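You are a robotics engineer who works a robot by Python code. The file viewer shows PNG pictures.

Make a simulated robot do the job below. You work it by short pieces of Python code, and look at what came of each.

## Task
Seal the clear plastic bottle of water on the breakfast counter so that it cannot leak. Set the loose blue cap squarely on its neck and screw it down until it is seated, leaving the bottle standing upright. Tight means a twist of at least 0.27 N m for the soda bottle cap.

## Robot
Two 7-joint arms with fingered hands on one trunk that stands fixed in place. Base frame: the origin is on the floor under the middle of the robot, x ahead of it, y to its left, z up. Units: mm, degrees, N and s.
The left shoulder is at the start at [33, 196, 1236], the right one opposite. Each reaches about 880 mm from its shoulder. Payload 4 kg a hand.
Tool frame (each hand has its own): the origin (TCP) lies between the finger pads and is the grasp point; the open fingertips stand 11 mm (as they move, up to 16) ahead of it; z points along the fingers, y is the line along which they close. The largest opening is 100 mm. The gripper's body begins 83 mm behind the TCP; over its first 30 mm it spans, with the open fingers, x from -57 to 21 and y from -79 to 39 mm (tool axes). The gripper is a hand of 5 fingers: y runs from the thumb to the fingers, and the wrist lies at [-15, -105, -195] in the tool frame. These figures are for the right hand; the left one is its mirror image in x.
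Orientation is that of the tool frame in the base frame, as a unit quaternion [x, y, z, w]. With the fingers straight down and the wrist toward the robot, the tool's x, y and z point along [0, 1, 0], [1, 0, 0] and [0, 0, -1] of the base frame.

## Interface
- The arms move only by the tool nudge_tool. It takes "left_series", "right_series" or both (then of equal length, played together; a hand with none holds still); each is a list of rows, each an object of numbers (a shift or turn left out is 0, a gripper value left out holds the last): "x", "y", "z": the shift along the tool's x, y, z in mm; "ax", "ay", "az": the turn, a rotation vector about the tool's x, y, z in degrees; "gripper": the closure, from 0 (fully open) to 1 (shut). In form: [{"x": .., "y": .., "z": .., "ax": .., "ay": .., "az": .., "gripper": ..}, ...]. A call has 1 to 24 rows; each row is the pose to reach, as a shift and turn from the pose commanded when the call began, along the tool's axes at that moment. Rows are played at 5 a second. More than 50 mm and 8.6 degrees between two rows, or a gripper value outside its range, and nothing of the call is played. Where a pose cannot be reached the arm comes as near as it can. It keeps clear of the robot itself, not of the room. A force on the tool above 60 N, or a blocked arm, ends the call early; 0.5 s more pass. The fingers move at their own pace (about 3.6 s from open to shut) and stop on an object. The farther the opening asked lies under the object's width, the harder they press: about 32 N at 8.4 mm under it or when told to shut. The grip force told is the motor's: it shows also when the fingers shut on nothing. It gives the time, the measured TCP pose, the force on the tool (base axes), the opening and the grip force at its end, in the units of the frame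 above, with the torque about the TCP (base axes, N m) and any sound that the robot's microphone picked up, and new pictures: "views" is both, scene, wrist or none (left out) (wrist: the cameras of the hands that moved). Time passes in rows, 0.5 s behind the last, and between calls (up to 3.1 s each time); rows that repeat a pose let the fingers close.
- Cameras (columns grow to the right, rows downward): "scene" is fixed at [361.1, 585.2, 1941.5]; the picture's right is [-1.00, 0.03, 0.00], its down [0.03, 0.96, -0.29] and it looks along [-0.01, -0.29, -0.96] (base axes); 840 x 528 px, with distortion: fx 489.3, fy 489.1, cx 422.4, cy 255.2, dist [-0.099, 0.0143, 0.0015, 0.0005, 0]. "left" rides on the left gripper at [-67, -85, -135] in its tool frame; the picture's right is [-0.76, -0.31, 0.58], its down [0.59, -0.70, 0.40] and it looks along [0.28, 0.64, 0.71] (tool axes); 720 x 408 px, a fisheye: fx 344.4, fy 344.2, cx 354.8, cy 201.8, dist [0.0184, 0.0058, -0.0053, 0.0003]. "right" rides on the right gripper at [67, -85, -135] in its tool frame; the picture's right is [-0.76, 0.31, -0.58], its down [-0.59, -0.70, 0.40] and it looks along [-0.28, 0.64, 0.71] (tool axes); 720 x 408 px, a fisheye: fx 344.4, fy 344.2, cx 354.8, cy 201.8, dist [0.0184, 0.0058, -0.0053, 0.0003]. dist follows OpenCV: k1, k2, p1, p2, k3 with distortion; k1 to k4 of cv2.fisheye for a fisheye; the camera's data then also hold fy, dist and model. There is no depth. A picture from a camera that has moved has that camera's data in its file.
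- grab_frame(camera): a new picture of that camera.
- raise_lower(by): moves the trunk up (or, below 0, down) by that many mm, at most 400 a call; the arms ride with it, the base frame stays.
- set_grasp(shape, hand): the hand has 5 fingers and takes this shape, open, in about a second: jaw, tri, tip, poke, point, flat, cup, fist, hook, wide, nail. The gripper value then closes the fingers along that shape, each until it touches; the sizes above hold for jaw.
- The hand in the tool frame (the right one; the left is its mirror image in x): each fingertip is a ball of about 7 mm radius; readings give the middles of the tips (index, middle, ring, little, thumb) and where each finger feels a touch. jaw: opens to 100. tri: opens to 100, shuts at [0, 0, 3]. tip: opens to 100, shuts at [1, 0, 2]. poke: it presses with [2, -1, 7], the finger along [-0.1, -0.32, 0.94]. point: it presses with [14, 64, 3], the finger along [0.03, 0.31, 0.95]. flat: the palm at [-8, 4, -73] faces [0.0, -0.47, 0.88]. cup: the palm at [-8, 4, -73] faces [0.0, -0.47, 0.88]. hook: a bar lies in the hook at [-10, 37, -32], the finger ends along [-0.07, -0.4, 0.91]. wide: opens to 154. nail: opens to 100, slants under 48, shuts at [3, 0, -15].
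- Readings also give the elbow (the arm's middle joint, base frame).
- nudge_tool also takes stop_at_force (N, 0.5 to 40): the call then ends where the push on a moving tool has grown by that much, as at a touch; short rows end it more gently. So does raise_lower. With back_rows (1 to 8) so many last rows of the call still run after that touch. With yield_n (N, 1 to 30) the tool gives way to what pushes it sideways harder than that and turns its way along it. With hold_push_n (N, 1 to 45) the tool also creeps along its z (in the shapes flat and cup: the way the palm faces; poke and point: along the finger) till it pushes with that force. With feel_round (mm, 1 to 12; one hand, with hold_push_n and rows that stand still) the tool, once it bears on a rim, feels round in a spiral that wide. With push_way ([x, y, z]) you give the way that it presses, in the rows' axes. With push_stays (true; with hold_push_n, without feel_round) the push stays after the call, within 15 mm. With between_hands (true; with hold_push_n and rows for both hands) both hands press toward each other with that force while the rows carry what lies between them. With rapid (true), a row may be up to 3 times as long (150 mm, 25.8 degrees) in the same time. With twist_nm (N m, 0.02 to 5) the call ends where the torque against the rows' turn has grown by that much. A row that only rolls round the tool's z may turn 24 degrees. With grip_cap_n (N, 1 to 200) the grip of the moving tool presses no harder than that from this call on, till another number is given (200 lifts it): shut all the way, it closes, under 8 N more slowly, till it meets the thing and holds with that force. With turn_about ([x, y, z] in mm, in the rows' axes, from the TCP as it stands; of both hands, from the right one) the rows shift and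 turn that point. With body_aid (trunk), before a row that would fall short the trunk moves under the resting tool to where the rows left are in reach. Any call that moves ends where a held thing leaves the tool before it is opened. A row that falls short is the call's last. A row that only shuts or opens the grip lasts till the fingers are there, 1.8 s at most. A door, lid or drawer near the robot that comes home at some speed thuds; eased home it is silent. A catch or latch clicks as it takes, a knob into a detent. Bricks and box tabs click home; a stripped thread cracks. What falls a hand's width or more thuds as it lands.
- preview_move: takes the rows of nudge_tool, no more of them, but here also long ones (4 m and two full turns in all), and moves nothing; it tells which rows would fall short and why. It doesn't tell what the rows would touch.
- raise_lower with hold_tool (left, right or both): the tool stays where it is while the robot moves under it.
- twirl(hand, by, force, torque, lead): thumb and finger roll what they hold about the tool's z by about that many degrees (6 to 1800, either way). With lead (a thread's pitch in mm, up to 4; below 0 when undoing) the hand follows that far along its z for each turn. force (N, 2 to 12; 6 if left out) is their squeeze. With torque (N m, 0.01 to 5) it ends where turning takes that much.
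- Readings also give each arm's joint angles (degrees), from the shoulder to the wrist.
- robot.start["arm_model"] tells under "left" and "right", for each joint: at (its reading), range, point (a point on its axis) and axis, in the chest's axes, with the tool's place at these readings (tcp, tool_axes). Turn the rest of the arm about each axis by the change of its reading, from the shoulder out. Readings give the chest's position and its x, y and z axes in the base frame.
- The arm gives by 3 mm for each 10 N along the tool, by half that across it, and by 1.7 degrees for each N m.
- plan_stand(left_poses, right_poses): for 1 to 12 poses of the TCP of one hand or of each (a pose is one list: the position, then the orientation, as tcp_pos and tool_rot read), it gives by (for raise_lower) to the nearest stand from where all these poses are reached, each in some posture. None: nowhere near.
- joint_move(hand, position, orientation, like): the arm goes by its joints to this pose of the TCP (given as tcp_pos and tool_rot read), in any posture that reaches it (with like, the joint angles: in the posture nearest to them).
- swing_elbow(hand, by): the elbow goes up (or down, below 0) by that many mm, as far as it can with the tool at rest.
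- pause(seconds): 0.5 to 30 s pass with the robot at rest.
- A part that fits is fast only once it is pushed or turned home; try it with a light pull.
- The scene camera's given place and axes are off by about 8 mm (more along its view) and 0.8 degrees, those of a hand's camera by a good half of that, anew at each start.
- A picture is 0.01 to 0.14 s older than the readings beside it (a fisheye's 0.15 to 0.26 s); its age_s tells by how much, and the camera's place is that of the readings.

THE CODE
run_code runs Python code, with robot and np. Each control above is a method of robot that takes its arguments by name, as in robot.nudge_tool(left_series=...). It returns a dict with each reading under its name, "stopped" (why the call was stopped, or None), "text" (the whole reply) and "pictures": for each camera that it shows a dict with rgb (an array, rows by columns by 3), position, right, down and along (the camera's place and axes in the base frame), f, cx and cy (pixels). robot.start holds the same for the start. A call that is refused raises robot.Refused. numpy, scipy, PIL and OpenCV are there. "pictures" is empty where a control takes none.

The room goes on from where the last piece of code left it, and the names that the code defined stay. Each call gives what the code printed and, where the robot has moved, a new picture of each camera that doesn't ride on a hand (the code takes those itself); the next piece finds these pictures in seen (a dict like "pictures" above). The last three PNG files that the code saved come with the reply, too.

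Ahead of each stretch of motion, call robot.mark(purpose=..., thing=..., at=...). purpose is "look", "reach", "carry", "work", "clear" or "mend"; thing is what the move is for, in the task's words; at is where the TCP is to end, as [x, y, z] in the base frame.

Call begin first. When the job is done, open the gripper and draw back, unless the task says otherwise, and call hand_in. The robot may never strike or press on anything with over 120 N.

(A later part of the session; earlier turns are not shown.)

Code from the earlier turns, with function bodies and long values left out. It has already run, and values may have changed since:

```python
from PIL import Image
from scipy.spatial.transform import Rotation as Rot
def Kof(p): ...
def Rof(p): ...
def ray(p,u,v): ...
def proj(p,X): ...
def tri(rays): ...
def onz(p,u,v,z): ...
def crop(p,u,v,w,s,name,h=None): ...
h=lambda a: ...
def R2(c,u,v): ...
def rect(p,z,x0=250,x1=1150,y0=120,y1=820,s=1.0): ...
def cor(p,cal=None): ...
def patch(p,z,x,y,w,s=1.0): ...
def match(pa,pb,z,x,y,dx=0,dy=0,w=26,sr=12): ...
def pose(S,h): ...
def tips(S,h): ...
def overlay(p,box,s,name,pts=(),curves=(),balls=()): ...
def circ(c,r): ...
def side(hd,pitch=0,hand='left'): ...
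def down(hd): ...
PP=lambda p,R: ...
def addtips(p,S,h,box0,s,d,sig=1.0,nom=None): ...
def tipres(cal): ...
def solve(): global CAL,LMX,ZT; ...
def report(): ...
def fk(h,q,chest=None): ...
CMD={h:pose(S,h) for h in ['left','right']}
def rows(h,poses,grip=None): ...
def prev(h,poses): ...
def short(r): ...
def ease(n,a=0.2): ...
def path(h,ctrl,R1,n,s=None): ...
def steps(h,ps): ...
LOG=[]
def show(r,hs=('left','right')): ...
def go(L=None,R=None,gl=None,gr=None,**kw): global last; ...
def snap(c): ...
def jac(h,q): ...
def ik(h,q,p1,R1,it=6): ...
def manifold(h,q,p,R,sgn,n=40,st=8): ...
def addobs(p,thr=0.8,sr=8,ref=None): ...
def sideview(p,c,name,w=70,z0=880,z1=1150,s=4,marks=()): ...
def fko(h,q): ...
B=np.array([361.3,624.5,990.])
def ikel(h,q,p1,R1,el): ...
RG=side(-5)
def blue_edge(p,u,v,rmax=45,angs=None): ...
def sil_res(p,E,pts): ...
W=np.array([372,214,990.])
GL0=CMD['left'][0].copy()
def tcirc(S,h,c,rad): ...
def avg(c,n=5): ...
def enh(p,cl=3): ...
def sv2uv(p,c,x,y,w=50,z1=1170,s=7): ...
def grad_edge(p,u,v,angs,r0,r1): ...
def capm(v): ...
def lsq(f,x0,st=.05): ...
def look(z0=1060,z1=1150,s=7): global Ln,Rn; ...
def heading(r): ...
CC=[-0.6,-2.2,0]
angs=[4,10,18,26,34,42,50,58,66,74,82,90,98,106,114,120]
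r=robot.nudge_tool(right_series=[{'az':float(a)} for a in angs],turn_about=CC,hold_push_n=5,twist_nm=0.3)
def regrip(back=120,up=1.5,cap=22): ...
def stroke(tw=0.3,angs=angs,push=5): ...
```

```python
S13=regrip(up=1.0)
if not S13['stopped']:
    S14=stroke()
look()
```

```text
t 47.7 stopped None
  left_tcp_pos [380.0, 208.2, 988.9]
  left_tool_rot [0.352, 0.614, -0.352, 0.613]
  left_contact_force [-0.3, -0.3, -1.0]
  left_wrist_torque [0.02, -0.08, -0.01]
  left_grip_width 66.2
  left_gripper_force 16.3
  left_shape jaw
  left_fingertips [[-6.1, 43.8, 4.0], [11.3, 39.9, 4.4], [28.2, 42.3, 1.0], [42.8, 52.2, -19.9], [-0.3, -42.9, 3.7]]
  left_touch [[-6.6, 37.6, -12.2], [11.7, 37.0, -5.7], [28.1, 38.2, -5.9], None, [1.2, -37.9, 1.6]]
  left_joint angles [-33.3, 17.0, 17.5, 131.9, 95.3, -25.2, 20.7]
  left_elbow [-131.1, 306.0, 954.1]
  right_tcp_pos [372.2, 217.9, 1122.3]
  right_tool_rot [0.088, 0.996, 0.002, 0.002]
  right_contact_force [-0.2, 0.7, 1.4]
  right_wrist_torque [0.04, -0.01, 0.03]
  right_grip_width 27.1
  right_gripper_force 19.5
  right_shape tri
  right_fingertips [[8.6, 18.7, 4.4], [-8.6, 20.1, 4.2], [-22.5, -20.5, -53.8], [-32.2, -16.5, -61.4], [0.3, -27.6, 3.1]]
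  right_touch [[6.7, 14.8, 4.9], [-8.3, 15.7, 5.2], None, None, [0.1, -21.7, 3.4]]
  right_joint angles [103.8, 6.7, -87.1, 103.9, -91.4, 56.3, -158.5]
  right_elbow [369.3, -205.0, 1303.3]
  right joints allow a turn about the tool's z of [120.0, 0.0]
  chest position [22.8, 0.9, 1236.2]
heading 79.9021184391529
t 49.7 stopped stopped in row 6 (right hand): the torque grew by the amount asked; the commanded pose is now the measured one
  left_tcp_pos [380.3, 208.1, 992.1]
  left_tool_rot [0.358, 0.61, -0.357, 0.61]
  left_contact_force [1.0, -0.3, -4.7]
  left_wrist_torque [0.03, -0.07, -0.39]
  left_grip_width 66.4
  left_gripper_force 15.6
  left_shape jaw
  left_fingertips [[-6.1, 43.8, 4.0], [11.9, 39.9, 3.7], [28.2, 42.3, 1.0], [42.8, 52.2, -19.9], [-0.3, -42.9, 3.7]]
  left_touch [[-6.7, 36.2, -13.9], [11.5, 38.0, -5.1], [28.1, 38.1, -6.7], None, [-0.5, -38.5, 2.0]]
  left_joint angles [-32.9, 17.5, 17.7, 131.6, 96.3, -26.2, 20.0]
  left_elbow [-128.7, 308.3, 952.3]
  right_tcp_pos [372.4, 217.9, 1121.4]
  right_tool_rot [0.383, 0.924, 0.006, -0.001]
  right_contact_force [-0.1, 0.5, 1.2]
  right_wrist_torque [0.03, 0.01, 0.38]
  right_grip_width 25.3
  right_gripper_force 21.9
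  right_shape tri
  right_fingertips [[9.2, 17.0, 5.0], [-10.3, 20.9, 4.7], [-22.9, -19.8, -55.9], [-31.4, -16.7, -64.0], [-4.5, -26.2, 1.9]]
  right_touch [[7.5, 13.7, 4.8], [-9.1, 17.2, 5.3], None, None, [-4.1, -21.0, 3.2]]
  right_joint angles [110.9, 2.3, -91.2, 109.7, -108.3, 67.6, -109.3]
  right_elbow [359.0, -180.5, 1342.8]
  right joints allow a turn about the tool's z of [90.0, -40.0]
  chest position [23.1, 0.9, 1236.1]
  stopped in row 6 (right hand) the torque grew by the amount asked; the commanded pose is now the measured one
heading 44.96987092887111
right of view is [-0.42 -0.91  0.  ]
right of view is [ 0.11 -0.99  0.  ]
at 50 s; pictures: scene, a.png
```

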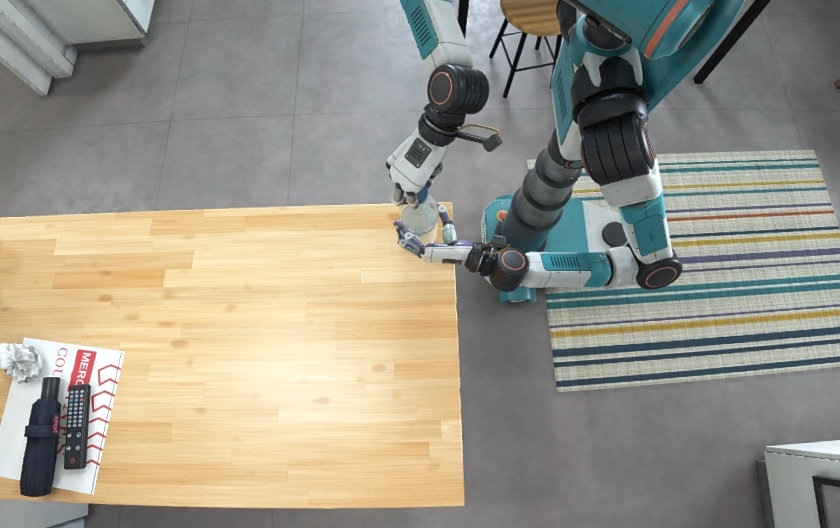

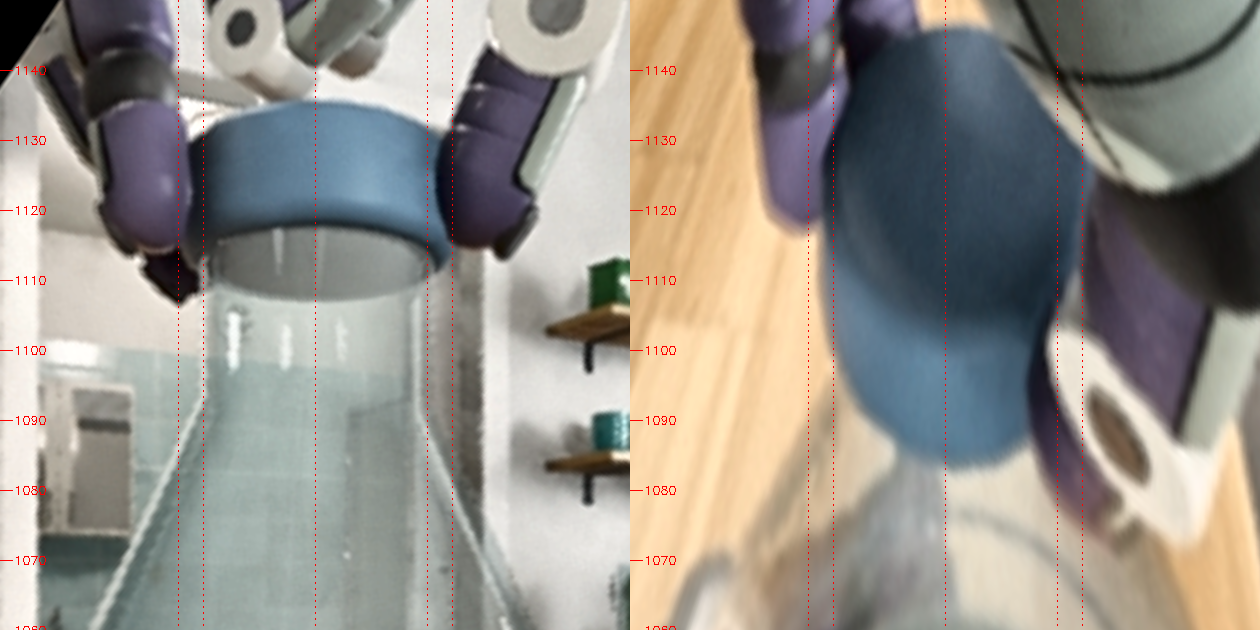

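```python
CMD['right']=pose(S14,'right');CMD['left']=pose(S14,'left')
pR,RR=CMD['right']
robot.mark(purpose='clear',thing='blue cap',at=[430,60,1230])
pr=[(pR,RR)]+path('right',[pR+[0,0,70],pR+[10,-40,105],[430,60,1230]],down(30),12)
print(steps('right',pr),short(prev('right',pr)))
r=go(R=pr,gr=[0.42]*5+[0.0]*8);S15=r
L15=avg('left',5);R15=avg('right',5)
a=sideview(enh(L15,2),W,None,w=50,z0=985,z1=1150,s=6,marks=(-19.5,-16,0,16,19.5))
Image.fromarray(a).save('a.png')
overlay(R15,(0,0,720,408),2,'b.png');overlay(L15,(0,0,720,408),2,'c.png')
```

```text
(np.float64(30.639735791912532), np.float64(1.4888633850981097)) every row is in reach
t 54.3 stopped None
  left_tcp_pos [379.8, 208.3, 992.3]
  left_tool_rot [0.355, 0.611, -0.355, 0.612]
  left_contact_force [0.3, 0.8, -4.8]
  left_wrist_torque [-0.02, -0.03, 0.02]
  left_grip_width 66.0
  left_gripper_force 16.1
  left_shape jaw
  left_fingertips [[-6.1, 43.8, 4.0], [11.3, 40.0, 3.7], [28.2, 42.3, 1.0], [42.8, 52.2, -19.9], [-0.3, -42.9, 3.7]]
  left_touch [[-7.3, 36.8, -12.0], [11.0, 38.2, -4.9], [27.7, 38.3, -6.2], None, [-0.3, -38.1, 2.1]]
  left_joint angles [-33.1, 17.3, 17.6, 131.8, 95.7, -25.7, 20.5]
  left_elbow [-133.7, 304.8, 954.9]
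  right_tcp_pos [428.1, 61.4, 1233.2]
  right_tool_rot [0.506, 0.863, 0.0, -0.002]
  right_contact_force [0.2, 0.1, -0.4]
  right_wrist_torque [0.04, 0.03, 0.03]
  right_grip_width 99.0
  right_gripper_force 0.1
  right_shape tri
  right_fingertips [[8.6, 55.7, 0.5], [-9.6, 57.5, 3.4], [-24.4, -17.4, -41.3], [-34.5, -16.0, -48.4], [0.5, -58.0, 2.7]]
  right_joint angles [118.6, 25.6, -82.6, 114.7, -94.0, 79.5, -115.6]
  right_elbow [321.9, -315.9, 1381.5]
  right joints allow a turn about the tool's z of [340.0, -40.0]
  chest position [23.1, 1.0, 1236.2]
right of view is [-0.42 -0.91  0.  ]
at 54 s; pictures: scene, a.png, b.png, c.png
```

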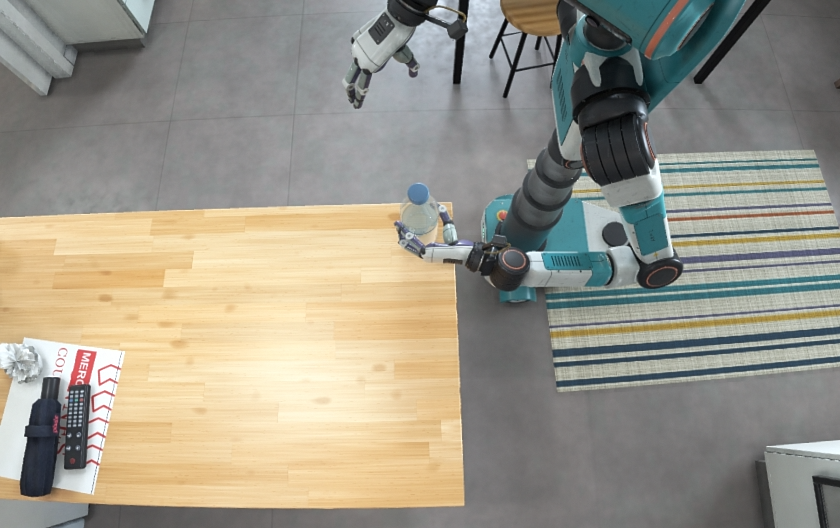

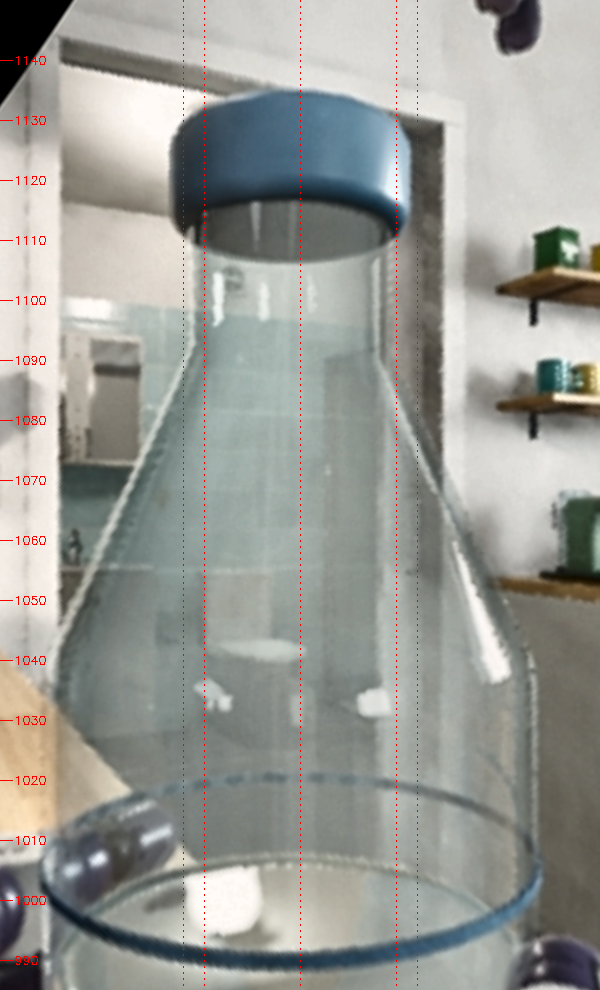

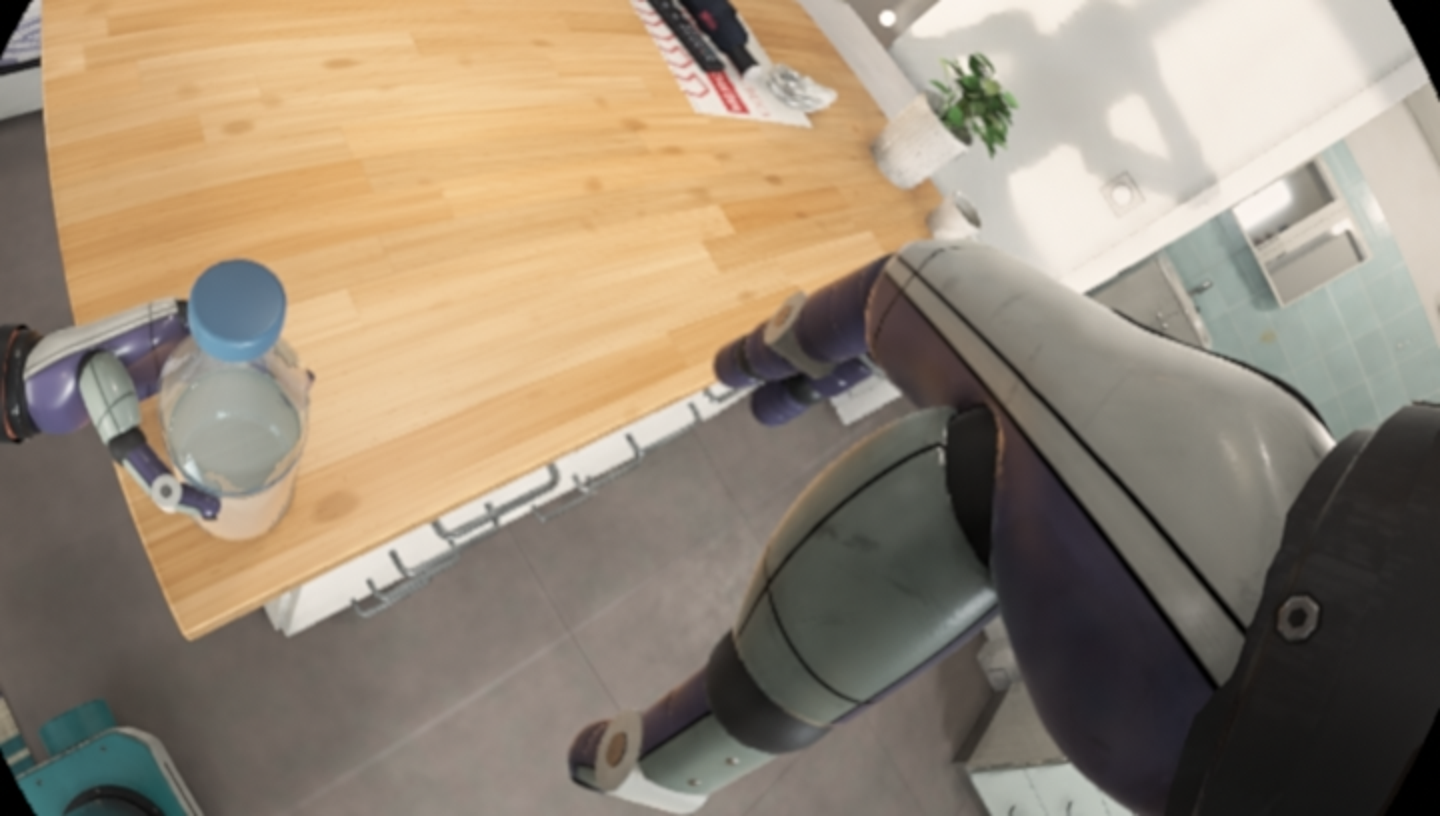

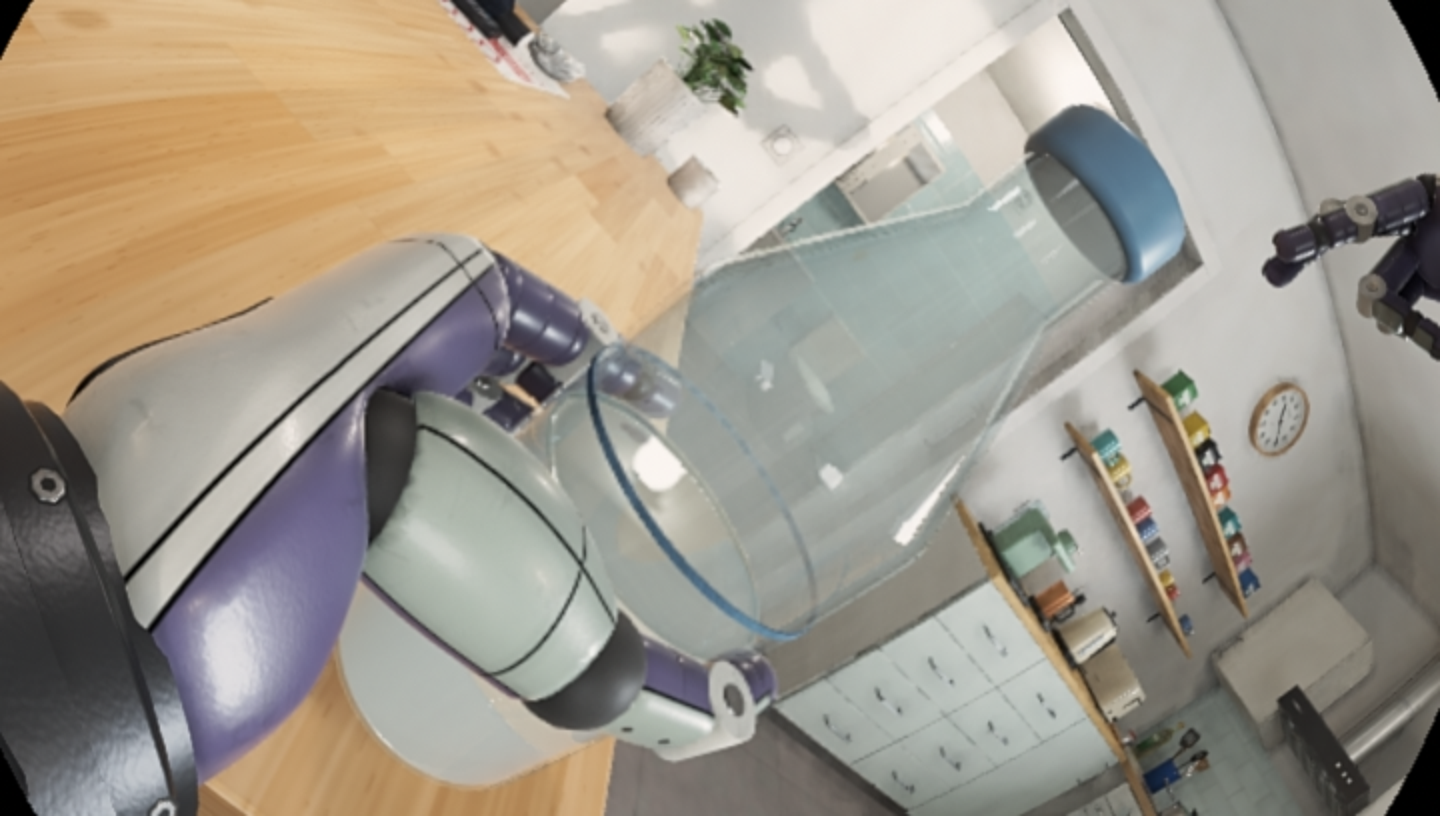

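```python
CMD['left']=pose(S15,'left');p0=CMD['left'][0]
G=np.array([GL0[0],GL0[1]-1.5,990.])
robot.mark(purpose='carry',thing='sealed bottle back to its place',at=[float(v) for v in G])
pl=path('left',[p0+[0,0,45],G+[0,-40,45],G+[0,0,7]],RG,20)
print(steps('left',pl),short(prev('left',pl)),[round(p[2]) for p,_ in pl])
r=go(L=pl)
if not r['stopped']:
    r=go(L=path('left',[G+[0,0,-2]],RG,4,s=[.3,.6,.8,1]),stop_at_force=7)
S16=r
L16=snap('left')
overlay(L16,(0,0,720,408),2,'a.png',curves=[circ([*B[:2],z],39) for z in [900,1008]]+[circ([*B[:2],1112],16)])
```

```text
(np.float64(35.55518702857582), np.float64(3.29010617969205)) every row is in reach [994, 998, 1003, 1009, 1014, 1018, 1021, 1024, 1025, 1026, 1025, 1024, 1022, 1019, 1016, 1011, 1006, 1002, 999, 997]
t 58.8 stopped None
  left_tcp_pos [369.8, 625.4, 995.7]
  left_tool_rot [0.029, 0.706, -0.029, 0.707]
  left_contact_force [-0.3, 0.6, -4.5]
  left_wrist_torque [0.0, -0.07, 0.03]
  left_grip_width 69.4
  left_gripper_force 16.1
  left_shape jaw
  left_fingertips [[-6.1, 43.8, 4.0], [10.7, 39.0, 3.9], [29.5, 40.5, 1.3], [42.8, 52.2, -19.9], [-0.2, -43.6, 2.8]]
  left_touch [[-7.1, 35.1, -16.6], [10.7, 37.7, -4.4], [29.3, 36.7, -6.1], None, [-0.6, -39.5, 2.4]]
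  left_joint angles [-17.9, 16.3, 52.7, 106.7, 62.2, -17.6, 56.3]
  left_elbow [-63.9, 316.0, 925.6]
  right_tcp_pos [428.2, 61.9, 1233.1]
  right_tool_rot [0.506, 0.863, 0.0, -0.002]
  right_contact_force [0.3, 0.5, 0.6]
  right_wrist_torque [0.0, 0.0, 0.0]
  right_grip_width 99.0
  right_gripper_force 0.1
  right_shape tri
  right_fingertips [[8.6, 55.7, 0.5], [-9.6, 57.5, 3.4], [-24.4, -17.4, -41.3], [-34.5, -16.0, -48.4], [0.5, -58.0, 2.7]]
  right_joint angles [118.6, 25.5, -82.6, 114.7, -94.0, 79.5, -115.6]
  right_elbow [321.9, -315.9, 1381.5]
  left joints allow a turn about the tool's z of [360.0, -150.0]
  chest position [23.3, 1.4, 1236.2]
t 60.6 stopped stopped in row 4 (left hand): the force on the tool changed by as much as was asked; the commanded pose now lies on the row's line, as far along as the tool got
  left_tcp_pos [369.6, 626.0, 989.6]
  left_tool_rot [0.032, 0.706, -0.027, 0.707]
  left_contact_force [-0.3, -0.7, 0.0]
  left_wrist_torque [0.07, -0.08, 0.03]
  left_grip_width 69.1
  left_gripper_force 15.7
  left_shape jaw
  left_fingertips [[-6.1, 43.8, 4.0], [11.8, 38.1, 4.3], [28.1, 40.5, 1.3], [42.8, 52.2, -19.9], [-0.1, -43.6, 2.0]]
  left_touch [[-6.6, 35.5, -16.8], [12.3, 36.3, -4.1], [28.2, 37.6, -7.0], None, [0.4, -38.5, 2.7]]
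  left_joint angles [-19.1, 16.9, 51.6, 105.8, 64.1, -15.2, 54.8]
  left_elbow [-67.8, 319.8, 928.6]
  right_tcp_pos [427.7, 61.4, 1233.2]
  right_tool_rot [0.506, 0.863, 0.0, -0.002]
  right_contact_force [0.0, 0.3, 0.7]
  right_wrist_torque [-0.01, 0.01, -0.01]
  right_grip_width 99.0
  right_gripper_force 0.1
  right_shape tri
  right_fingertips [[8.6, 55.7, 0.5], [-9.6, 57.5, 3.4], [-24.4, -17.4, -41.3], [-34.5, -16.0, -48.4], [0.5, -58.0, 2.7]]
  right_joint angles [118.6, 25.5, -82.6, 114.7, -94.0, 79.5, -115.6]
  right_elbow [321.9, -315.9, 1381.5]
  left joints allow a turn about the tool's z of [0.0, -150.0]
  chest position [22.7, 0.9, 1236.2]
  stopped in row 4 (left hand) the force on the tool changed by as much as was asked; the commanded pose now lies on the row's line, as far along as the tool got
at 61 s; pictures: scene, a.png
```

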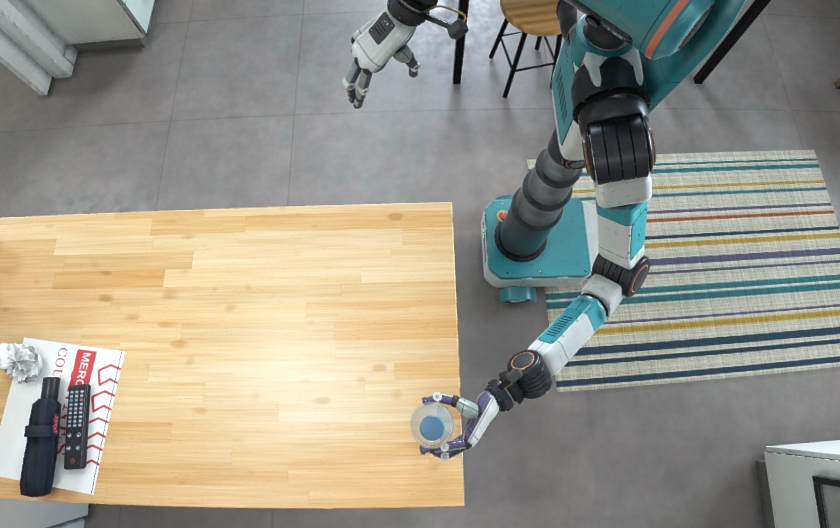

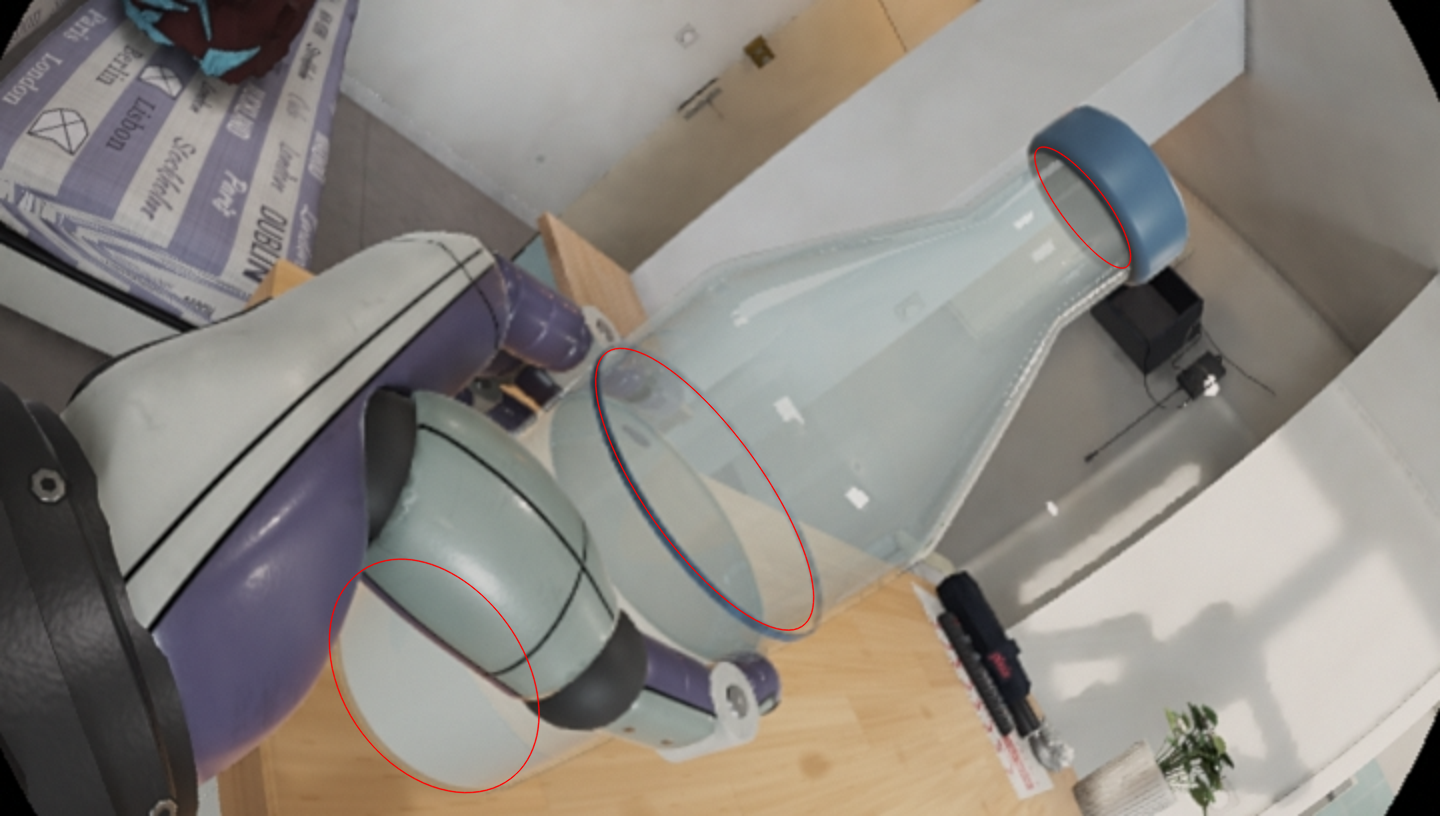

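```python
p0,R0=CMD['left'];end=p0+R0.apply([-15,-2.5,-150])
robot.mark(purpose='clear',thing='bottle',at=[float(v) for v in end])
pl=[(p0,R0)]+path('left',[p0+R0.apply([0,-3.5,-50]),end],R0,9)
print(steps('left',pl),short(prev('left',pl)))
r=go(L=pl,gl=0.0);S17=r
L17=avg('left',4)
sideview(L17,B,'a.png',marks=(-39,0,39),s=4)
print([k for x in LOG for k in x if 'sound' in k or 'hear' in k])
```

```text
(np.float64(23.36302350082593), np.float64(5.623851966120556e-16)) every row is in reach
t 64.7 stopped None
  left_tcp_pos [218.4, 638.4, 1004.3]
  left_tool_rot [0.031, 0.706, -0.027, 0.707]
  left_contact_force [0.3, 1.0, -0.2]
  left_wrist_torque [-0.01, 0.0, 0.02]
  left_grip_width 99.8
  left_gripper_force 0.0
  left_shape jaw
  left_fingertips [[-6.9, 56.0, -0.1], [10.2, 57.3, 4.8], [27.1, 57.1, 1.1], [43.9, 53.9, -21.1], [-0.2, -59.1, 3.3]]
  left_joint angles [-35.1, 9.8, 67.1, 109.3, 109.0, -23.2, 21.2]
  left_elbow [-160.6, 281.8, 967.0]
  right_tcp_pos [427.8, 61.5, 1233.2]
  right_tool_rot [0.506, 0.863, 0.0, -0.002]
  right_contact_force [0.2, 0.3, -0.3]
  right_wrist_torque [0.02, 0.04, 0.0]
  right_grip_width 99.0
  right_gripper_force 0.1
  right_shape tri
  right_fingertips [[8.6, 55.7, 0.5], [-9.6, 57.5, 3.4], [-24.4, -17.4, -41.3], [-34.5, -16.0, -48.4], [0.5, -58.0, 2.7]]
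  right_joint angles [118.5, 25.5, -82.7, 114.7, -94.0, 79.4, -115.6]
  right_elbow [321.9, -315.9, 1381.5]
  left joints allow a turn about the tool's z of [170.0, -20.0]
  chest position [22.7, 0.9, 1236.7]
right of view is [ 0.23 -0.97  0.  ]
[]
at 65 s; pictures: scene, a.png
```

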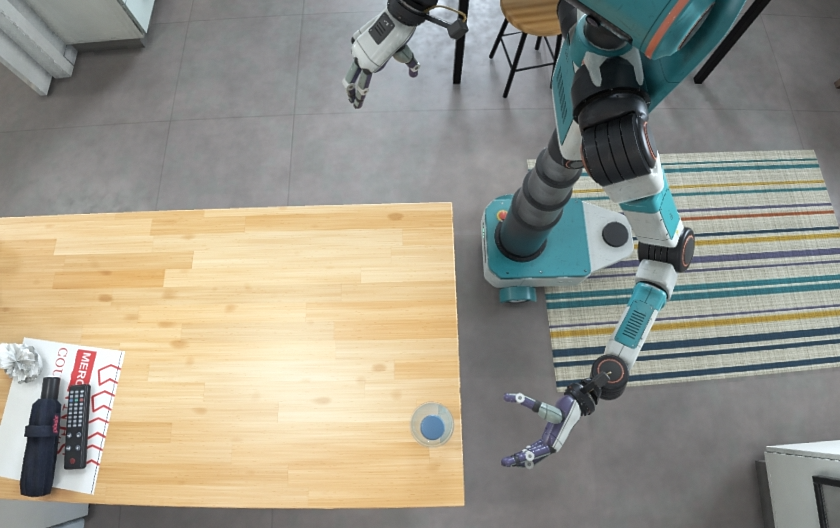

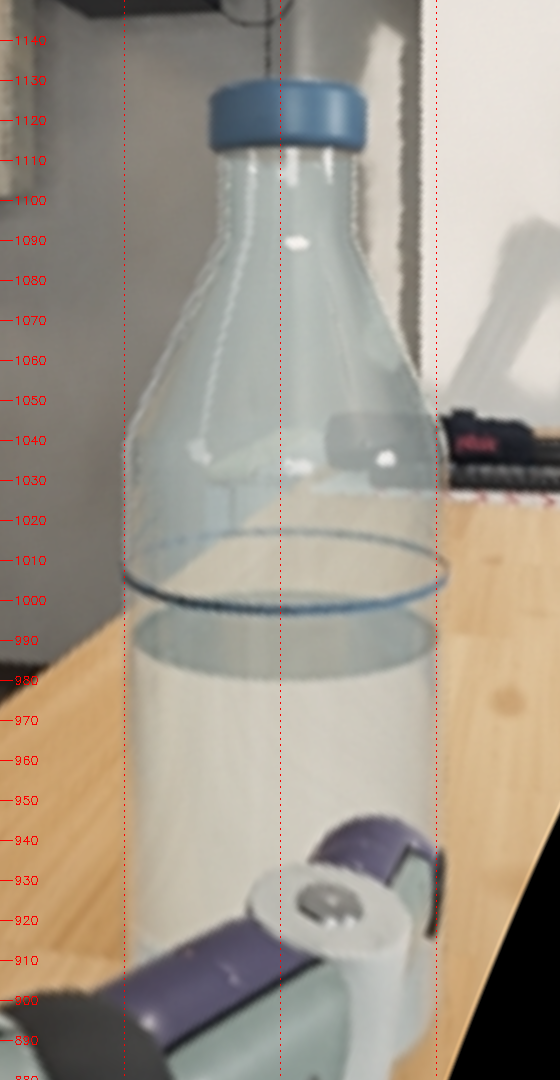

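Request:
hand_in()

```text
Handed in.
```

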